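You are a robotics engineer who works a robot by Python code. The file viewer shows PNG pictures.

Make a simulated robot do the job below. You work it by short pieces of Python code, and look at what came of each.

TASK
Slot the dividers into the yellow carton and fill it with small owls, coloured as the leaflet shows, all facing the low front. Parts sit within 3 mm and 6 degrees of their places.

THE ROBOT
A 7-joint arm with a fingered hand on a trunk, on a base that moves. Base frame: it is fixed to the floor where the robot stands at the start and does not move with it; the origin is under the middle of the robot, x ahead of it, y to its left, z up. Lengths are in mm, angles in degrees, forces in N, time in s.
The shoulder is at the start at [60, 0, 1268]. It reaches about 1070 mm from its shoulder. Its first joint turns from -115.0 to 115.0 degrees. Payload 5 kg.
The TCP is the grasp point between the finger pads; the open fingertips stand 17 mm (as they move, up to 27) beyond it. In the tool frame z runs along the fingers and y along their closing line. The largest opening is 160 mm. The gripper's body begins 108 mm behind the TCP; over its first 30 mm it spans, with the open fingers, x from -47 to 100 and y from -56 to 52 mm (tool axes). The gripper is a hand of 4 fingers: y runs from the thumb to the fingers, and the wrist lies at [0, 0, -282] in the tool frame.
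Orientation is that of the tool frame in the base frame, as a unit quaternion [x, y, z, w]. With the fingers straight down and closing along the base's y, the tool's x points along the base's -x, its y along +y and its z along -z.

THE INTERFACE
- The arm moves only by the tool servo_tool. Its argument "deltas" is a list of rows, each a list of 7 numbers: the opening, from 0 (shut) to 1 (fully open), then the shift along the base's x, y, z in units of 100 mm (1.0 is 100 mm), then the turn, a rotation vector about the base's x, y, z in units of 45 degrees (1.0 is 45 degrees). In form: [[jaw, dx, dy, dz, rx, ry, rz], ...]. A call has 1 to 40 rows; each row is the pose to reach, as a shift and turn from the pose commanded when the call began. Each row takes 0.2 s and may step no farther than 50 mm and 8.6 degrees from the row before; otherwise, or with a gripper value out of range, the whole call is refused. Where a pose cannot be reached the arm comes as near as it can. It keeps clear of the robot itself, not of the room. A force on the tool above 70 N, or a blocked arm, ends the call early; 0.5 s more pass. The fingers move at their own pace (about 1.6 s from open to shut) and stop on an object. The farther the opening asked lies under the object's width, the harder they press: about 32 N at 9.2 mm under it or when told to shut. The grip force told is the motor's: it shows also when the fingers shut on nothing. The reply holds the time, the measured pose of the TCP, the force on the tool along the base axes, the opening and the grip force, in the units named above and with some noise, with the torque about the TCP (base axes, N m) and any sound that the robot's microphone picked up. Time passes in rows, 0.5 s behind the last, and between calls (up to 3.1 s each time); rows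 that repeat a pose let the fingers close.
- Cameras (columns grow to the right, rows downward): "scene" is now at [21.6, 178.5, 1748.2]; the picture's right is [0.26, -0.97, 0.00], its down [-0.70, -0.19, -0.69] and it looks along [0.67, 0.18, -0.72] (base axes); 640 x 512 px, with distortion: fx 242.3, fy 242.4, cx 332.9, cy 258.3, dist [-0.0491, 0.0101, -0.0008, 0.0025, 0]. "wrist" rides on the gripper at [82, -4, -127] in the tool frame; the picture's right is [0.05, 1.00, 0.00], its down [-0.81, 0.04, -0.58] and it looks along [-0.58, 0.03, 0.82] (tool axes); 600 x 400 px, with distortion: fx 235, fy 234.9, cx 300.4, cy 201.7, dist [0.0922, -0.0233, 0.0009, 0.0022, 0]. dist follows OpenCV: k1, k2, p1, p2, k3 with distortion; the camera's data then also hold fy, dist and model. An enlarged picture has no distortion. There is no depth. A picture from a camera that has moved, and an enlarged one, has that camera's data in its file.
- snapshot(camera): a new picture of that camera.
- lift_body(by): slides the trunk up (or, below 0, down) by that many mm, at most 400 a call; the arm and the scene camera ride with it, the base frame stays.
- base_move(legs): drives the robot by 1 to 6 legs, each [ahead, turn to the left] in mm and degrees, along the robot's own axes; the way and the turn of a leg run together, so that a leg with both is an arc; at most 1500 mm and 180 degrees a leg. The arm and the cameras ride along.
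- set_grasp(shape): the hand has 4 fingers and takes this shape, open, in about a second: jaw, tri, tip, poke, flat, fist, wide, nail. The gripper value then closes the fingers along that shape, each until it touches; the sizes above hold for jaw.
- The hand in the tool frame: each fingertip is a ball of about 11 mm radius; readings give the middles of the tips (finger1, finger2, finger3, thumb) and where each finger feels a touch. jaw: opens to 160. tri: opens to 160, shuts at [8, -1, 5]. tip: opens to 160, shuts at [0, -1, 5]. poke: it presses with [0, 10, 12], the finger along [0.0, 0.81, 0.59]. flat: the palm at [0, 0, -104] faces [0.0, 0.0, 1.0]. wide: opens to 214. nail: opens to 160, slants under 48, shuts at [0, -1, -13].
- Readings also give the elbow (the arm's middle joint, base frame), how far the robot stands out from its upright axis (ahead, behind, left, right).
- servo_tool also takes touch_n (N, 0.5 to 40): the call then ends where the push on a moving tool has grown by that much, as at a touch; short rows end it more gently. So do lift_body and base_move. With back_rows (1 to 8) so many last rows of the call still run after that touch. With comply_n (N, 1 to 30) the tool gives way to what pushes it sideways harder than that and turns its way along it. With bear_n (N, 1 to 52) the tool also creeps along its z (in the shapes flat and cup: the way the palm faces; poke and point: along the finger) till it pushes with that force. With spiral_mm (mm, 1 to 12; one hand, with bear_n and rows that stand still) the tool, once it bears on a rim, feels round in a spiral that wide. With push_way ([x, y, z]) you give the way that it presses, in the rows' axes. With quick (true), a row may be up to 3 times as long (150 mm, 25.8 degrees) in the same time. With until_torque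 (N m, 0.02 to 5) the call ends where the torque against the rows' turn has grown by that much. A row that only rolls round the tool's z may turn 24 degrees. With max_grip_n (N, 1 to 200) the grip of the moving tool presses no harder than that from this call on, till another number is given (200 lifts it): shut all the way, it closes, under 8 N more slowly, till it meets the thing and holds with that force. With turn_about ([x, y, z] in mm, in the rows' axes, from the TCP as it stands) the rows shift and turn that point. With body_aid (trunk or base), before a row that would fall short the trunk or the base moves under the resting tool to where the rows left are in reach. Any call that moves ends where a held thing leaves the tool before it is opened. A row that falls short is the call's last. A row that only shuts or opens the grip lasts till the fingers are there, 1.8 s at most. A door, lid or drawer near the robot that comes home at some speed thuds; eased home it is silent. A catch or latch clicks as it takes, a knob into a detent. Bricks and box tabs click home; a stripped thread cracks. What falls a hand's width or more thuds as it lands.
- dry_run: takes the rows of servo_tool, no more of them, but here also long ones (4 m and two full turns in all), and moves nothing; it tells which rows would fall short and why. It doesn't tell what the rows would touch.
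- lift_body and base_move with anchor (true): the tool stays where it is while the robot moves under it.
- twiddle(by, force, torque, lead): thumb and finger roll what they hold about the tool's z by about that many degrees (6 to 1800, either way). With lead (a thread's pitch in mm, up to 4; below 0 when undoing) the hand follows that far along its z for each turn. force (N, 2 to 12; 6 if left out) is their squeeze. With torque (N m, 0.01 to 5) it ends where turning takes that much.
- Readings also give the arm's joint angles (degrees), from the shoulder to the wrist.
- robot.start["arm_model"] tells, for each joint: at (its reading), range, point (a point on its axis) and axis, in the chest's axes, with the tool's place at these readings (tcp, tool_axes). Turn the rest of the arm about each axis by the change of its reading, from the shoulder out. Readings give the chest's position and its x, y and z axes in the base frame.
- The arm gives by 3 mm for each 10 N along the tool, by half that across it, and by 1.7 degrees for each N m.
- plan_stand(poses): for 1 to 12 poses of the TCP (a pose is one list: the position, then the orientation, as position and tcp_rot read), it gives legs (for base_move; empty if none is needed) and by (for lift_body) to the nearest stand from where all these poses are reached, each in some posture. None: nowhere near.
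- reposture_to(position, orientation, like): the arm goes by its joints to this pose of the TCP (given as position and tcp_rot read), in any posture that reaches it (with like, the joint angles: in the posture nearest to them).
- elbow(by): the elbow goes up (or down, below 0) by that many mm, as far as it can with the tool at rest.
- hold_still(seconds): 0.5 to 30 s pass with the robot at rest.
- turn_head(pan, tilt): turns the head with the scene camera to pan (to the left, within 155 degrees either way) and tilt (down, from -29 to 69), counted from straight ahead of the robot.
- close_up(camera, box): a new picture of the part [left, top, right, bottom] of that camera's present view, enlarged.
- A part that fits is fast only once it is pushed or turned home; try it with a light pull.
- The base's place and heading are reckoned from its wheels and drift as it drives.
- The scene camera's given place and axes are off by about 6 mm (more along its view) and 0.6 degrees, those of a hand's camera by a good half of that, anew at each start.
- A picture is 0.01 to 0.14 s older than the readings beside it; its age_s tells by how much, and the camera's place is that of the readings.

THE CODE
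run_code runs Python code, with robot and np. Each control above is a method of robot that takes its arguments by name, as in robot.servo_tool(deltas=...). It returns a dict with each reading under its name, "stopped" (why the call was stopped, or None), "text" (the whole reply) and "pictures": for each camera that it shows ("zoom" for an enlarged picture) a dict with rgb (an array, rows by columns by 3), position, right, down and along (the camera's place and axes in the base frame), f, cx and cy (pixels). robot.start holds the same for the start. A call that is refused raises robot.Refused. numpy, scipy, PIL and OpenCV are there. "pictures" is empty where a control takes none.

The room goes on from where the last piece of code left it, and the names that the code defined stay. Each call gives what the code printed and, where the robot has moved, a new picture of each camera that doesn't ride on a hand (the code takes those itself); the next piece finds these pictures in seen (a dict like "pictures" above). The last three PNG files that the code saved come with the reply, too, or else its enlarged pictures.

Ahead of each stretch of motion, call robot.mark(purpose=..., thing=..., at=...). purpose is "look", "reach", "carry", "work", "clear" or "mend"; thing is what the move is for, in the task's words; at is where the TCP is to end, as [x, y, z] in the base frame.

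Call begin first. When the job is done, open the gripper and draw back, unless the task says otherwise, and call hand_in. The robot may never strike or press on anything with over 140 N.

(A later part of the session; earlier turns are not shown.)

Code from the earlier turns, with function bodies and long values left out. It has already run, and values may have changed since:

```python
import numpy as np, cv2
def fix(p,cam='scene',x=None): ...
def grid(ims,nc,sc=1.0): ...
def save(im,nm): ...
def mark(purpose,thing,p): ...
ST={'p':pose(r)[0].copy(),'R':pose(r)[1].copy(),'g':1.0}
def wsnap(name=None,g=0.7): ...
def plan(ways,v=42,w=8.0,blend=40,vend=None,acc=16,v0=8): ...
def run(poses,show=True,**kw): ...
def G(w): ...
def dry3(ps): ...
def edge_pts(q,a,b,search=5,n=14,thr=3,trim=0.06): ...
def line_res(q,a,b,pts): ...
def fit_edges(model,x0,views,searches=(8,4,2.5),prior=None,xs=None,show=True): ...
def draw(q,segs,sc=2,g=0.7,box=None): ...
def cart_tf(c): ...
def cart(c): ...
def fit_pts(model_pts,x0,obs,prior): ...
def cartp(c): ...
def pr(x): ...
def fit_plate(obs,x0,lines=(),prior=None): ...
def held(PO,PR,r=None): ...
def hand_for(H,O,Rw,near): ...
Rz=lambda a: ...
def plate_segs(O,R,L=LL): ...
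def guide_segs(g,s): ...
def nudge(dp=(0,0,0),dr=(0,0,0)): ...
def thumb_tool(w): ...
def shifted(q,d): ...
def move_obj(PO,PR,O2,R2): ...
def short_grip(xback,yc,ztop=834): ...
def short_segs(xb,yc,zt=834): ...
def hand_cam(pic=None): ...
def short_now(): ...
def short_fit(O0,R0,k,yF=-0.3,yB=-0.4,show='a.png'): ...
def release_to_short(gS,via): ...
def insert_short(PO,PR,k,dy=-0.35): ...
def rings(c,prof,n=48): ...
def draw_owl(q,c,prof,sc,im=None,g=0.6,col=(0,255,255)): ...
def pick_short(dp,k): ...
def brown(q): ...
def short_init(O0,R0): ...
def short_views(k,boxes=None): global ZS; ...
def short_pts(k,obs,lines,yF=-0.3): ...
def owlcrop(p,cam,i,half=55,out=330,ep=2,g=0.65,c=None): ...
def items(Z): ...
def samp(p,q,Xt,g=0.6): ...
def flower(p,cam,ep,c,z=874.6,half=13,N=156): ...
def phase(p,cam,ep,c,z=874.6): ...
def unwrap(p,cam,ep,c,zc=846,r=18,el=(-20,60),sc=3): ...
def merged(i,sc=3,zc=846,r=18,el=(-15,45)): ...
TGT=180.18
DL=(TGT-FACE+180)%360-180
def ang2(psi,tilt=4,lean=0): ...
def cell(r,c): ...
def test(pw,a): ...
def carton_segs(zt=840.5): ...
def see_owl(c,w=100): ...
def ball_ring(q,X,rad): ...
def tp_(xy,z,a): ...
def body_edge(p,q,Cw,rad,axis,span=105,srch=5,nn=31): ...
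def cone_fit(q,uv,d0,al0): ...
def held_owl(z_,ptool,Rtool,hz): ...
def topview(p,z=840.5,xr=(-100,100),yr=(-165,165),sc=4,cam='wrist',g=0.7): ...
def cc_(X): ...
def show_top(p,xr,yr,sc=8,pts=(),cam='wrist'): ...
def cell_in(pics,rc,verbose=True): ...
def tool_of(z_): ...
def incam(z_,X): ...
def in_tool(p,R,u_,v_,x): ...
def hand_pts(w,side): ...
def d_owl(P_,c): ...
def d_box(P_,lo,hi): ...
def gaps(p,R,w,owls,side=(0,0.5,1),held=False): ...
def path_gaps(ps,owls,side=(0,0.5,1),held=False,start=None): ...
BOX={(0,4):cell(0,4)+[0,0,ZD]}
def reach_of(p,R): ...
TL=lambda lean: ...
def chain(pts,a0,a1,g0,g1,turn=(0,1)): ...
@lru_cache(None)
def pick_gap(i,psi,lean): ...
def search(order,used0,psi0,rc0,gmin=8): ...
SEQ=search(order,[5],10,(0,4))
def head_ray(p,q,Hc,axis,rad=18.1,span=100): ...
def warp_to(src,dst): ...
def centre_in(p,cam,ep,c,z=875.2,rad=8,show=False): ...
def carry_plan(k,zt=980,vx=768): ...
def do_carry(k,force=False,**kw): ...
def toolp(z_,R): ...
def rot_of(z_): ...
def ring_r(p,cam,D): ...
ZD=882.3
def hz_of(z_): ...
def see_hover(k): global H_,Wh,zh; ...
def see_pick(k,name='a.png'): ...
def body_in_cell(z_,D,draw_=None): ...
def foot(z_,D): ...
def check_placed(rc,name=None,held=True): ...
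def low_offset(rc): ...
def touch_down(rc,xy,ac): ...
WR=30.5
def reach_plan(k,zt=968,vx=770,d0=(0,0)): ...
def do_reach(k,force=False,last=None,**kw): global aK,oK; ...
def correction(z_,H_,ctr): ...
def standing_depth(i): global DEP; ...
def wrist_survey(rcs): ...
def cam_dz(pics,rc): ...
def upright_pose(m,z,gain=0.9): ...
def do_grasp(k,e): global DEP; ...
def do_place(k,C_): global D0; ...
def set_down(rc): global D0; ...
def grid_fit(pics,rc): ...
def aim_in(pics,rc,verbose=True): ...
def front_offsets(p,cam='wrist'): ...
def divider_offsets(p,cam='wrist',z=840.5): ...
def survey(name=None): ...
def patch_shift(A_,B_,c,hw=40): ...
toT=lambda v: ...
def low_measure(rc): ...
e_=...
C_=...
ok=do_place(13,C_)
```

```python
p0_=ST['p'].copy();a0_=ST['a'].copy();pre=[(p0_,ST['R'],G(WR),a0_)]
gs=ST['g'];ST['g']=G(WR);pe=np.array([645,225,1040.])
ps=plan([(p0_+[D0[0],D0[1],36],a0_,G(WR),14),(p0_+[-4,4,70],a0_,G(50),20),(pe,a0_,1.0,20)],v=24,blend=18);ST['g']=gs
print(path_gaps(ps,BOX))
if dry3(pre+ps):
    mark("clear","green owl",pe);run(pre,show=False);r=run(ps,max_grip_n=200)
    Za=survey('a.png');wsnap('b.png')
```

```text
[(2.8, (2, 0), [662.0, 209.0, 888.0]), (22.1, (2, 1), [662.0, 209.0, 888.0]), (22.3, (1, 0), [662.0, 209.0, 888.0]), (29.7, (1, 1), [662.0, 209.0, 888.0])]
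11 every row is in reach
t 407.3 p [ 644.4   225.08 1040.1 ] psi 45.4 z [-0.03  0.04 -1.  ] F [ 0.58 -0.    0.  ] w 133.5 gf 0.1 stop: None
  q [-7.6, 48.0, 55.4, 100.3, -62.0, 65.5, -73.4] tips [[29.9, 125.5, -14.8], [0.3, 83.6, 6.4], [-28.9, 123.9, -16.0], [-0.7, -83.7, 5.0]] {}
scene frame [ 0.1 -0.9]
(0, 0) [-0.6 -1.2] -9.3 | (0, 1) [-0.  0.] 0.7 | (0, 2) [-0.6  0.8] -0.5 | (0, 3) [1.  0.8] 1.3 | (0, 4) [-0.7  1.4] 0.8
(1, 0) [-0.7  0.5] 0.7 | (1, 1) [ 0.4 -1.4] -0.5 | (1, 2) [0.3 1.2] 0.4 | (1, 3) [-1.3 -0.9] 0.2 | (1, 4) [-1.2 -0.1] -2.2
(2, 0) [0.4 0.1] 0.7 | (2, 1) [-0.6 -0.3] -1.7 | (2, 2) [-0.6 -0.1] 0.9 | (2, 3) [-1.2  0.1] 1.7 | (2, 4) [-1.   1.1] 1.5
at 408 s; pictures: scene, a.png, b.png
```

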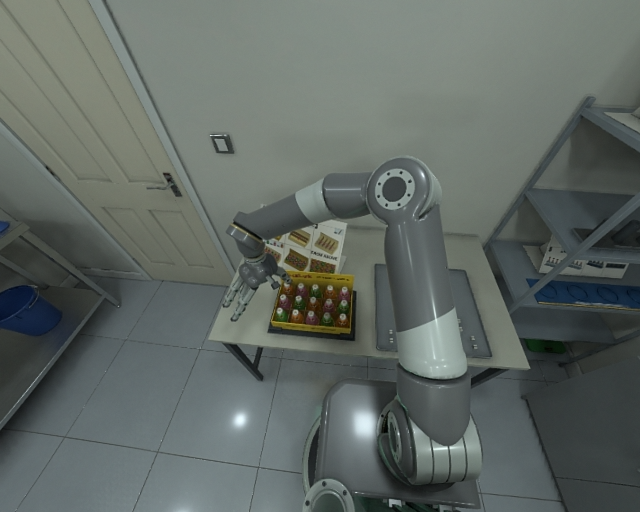

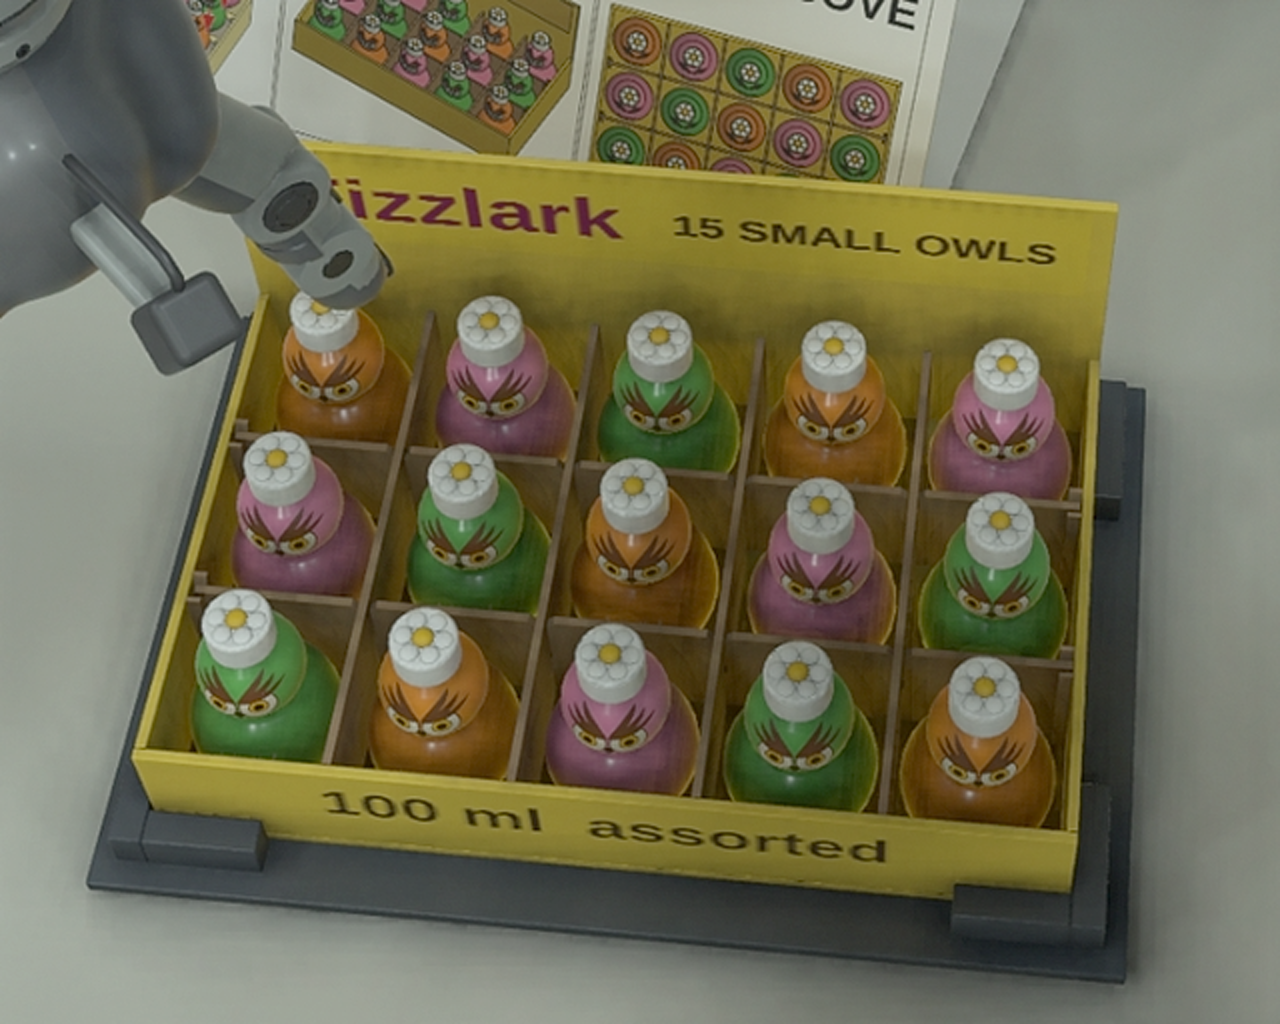

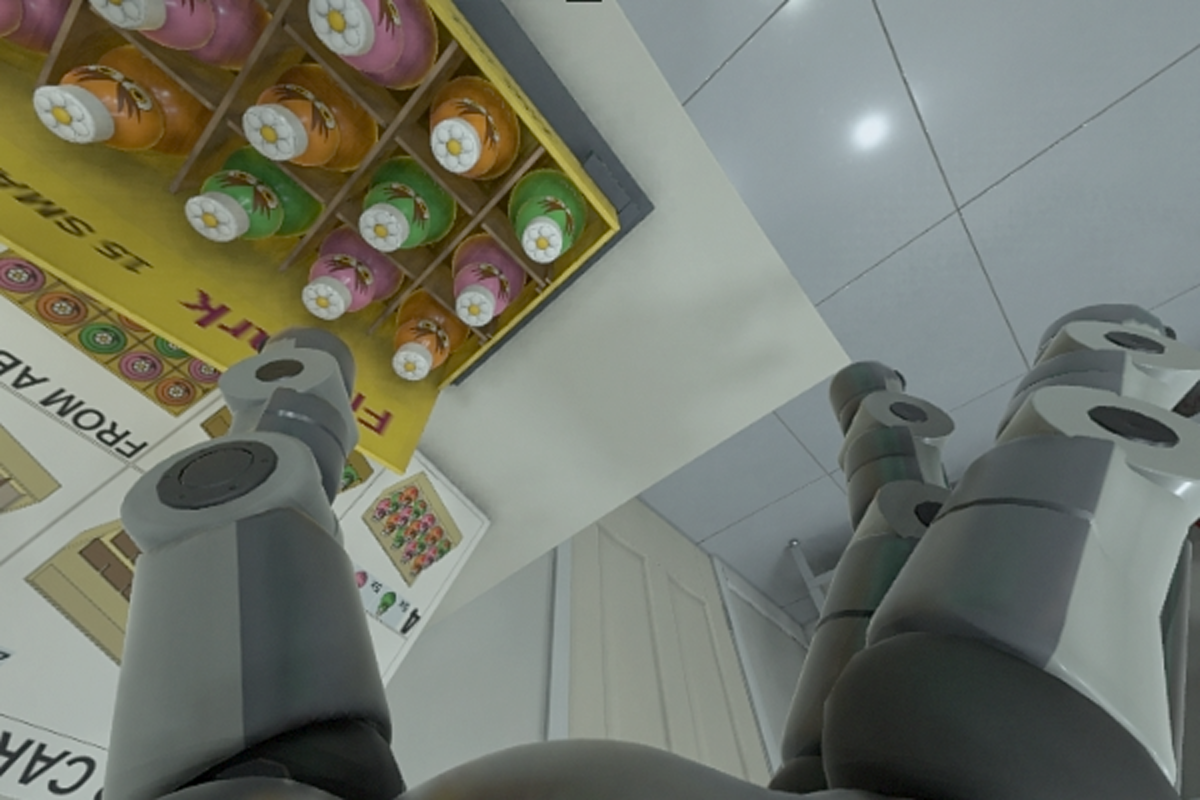

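```python
wrist_survey([(0,0),(0,1),(1,0),(1,1),(2,0),(2,1)])
ims=[]
for r0 in range(3):
    for c0 in range(5):
        D=centre_in(Za,'scene',2,cell(r0,c0),z=ZD,rad=5) if (r0,c0)!=(0,0) else cell(0,0)+[0.7,-1.7,ZD]
        im,_=unwrap(Za,'scene',2,D,zc=ZD-29.2,r=18.2,el=(-15,45),sc=2);im=im[:,220:500].copy()
        for d_,col in ((0,(0,255,255)),(-6,(255,255,255)),(6,(255,255,255))): x=int(round((TGT+d_)*2-220));cv2.line(im,(x,0),(x,50),col,1)
        ims.append(im)
save(grid(ims,5,1.2),'a.png')
save(draw(fix(Za),carton_segs(),sc=2.2,g=0.7,box=(40,130,600,460)),'b.png')
```

```text
(0, 0) [ 1.2 -1. ] yaw 0.4 slope [0.71 0.17]
  (0, 1) [0.6 0.2] yaw 0.9 slope [ 0.71 -0.05]
  (1, 0) [-0.2  0.9] yaw 0.7 slope [0.48 0.17]
  (1, 1) [ 0.8 -1.2] yaw -1.5 slope [ 0.49 -0.06]
  (2, 0) [0.5 0.7] yaw 0.5 slope [0.26 0.17]
  (2, 1) [-0.3 -0.1] yaw -1.7 slope [ 0.26 -0.05]
at 408 s; pictures: a.png, b.png
```

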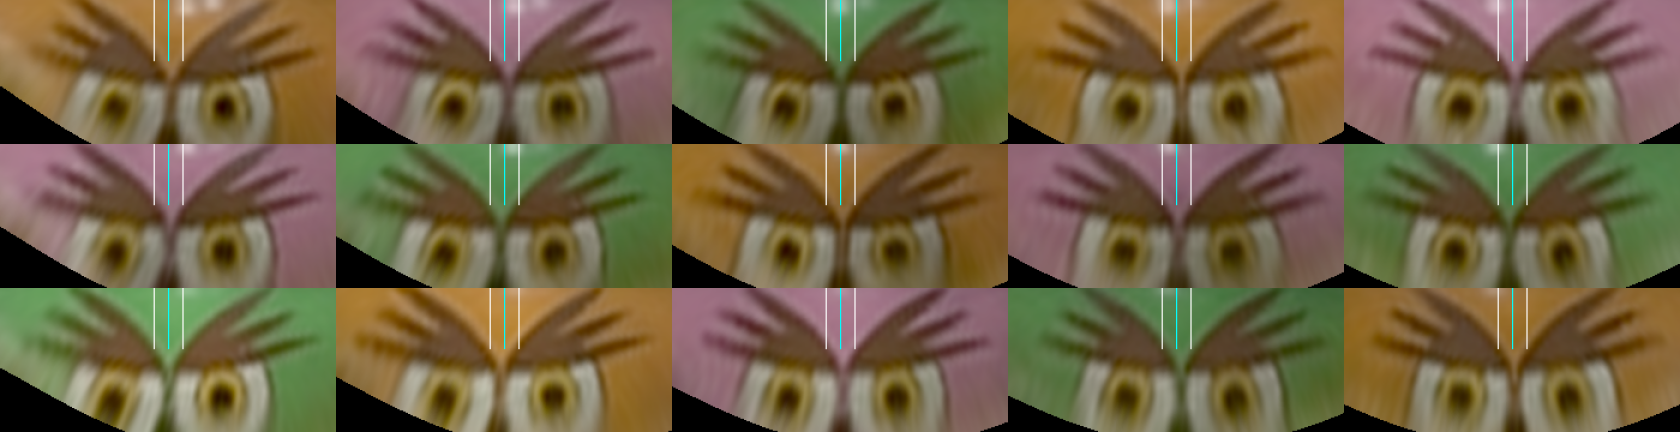

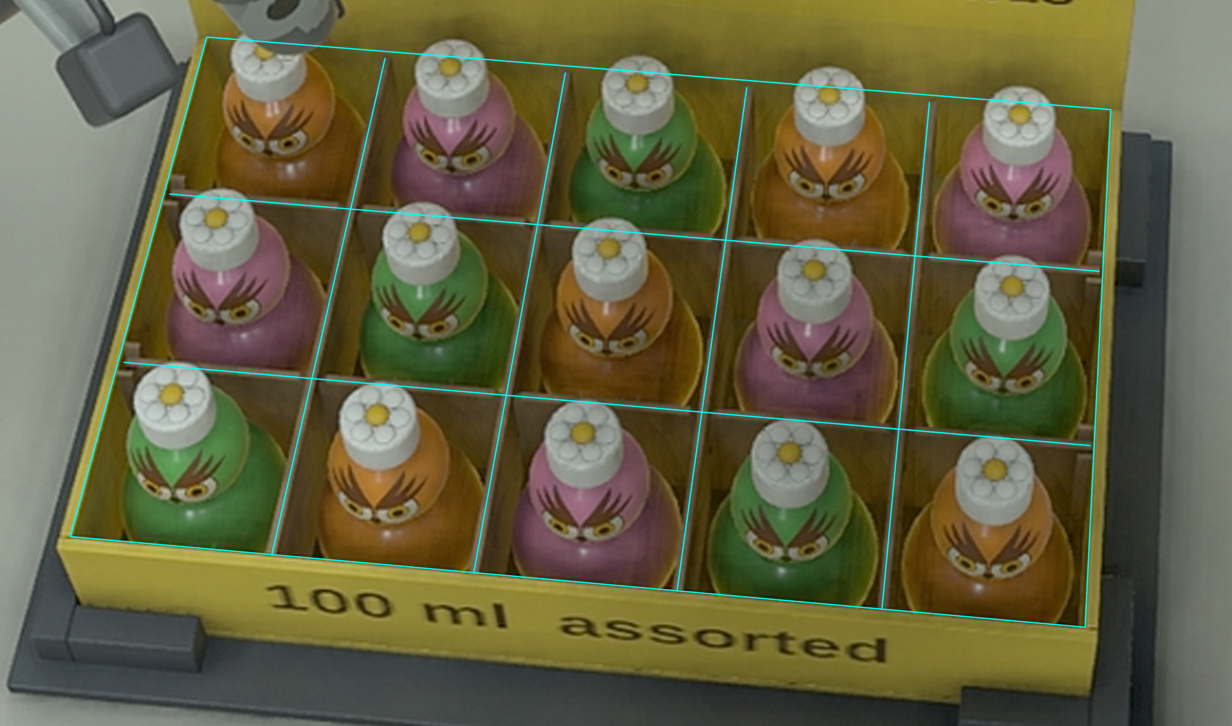

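Request:
hand_in()

```text
Handed in.
```

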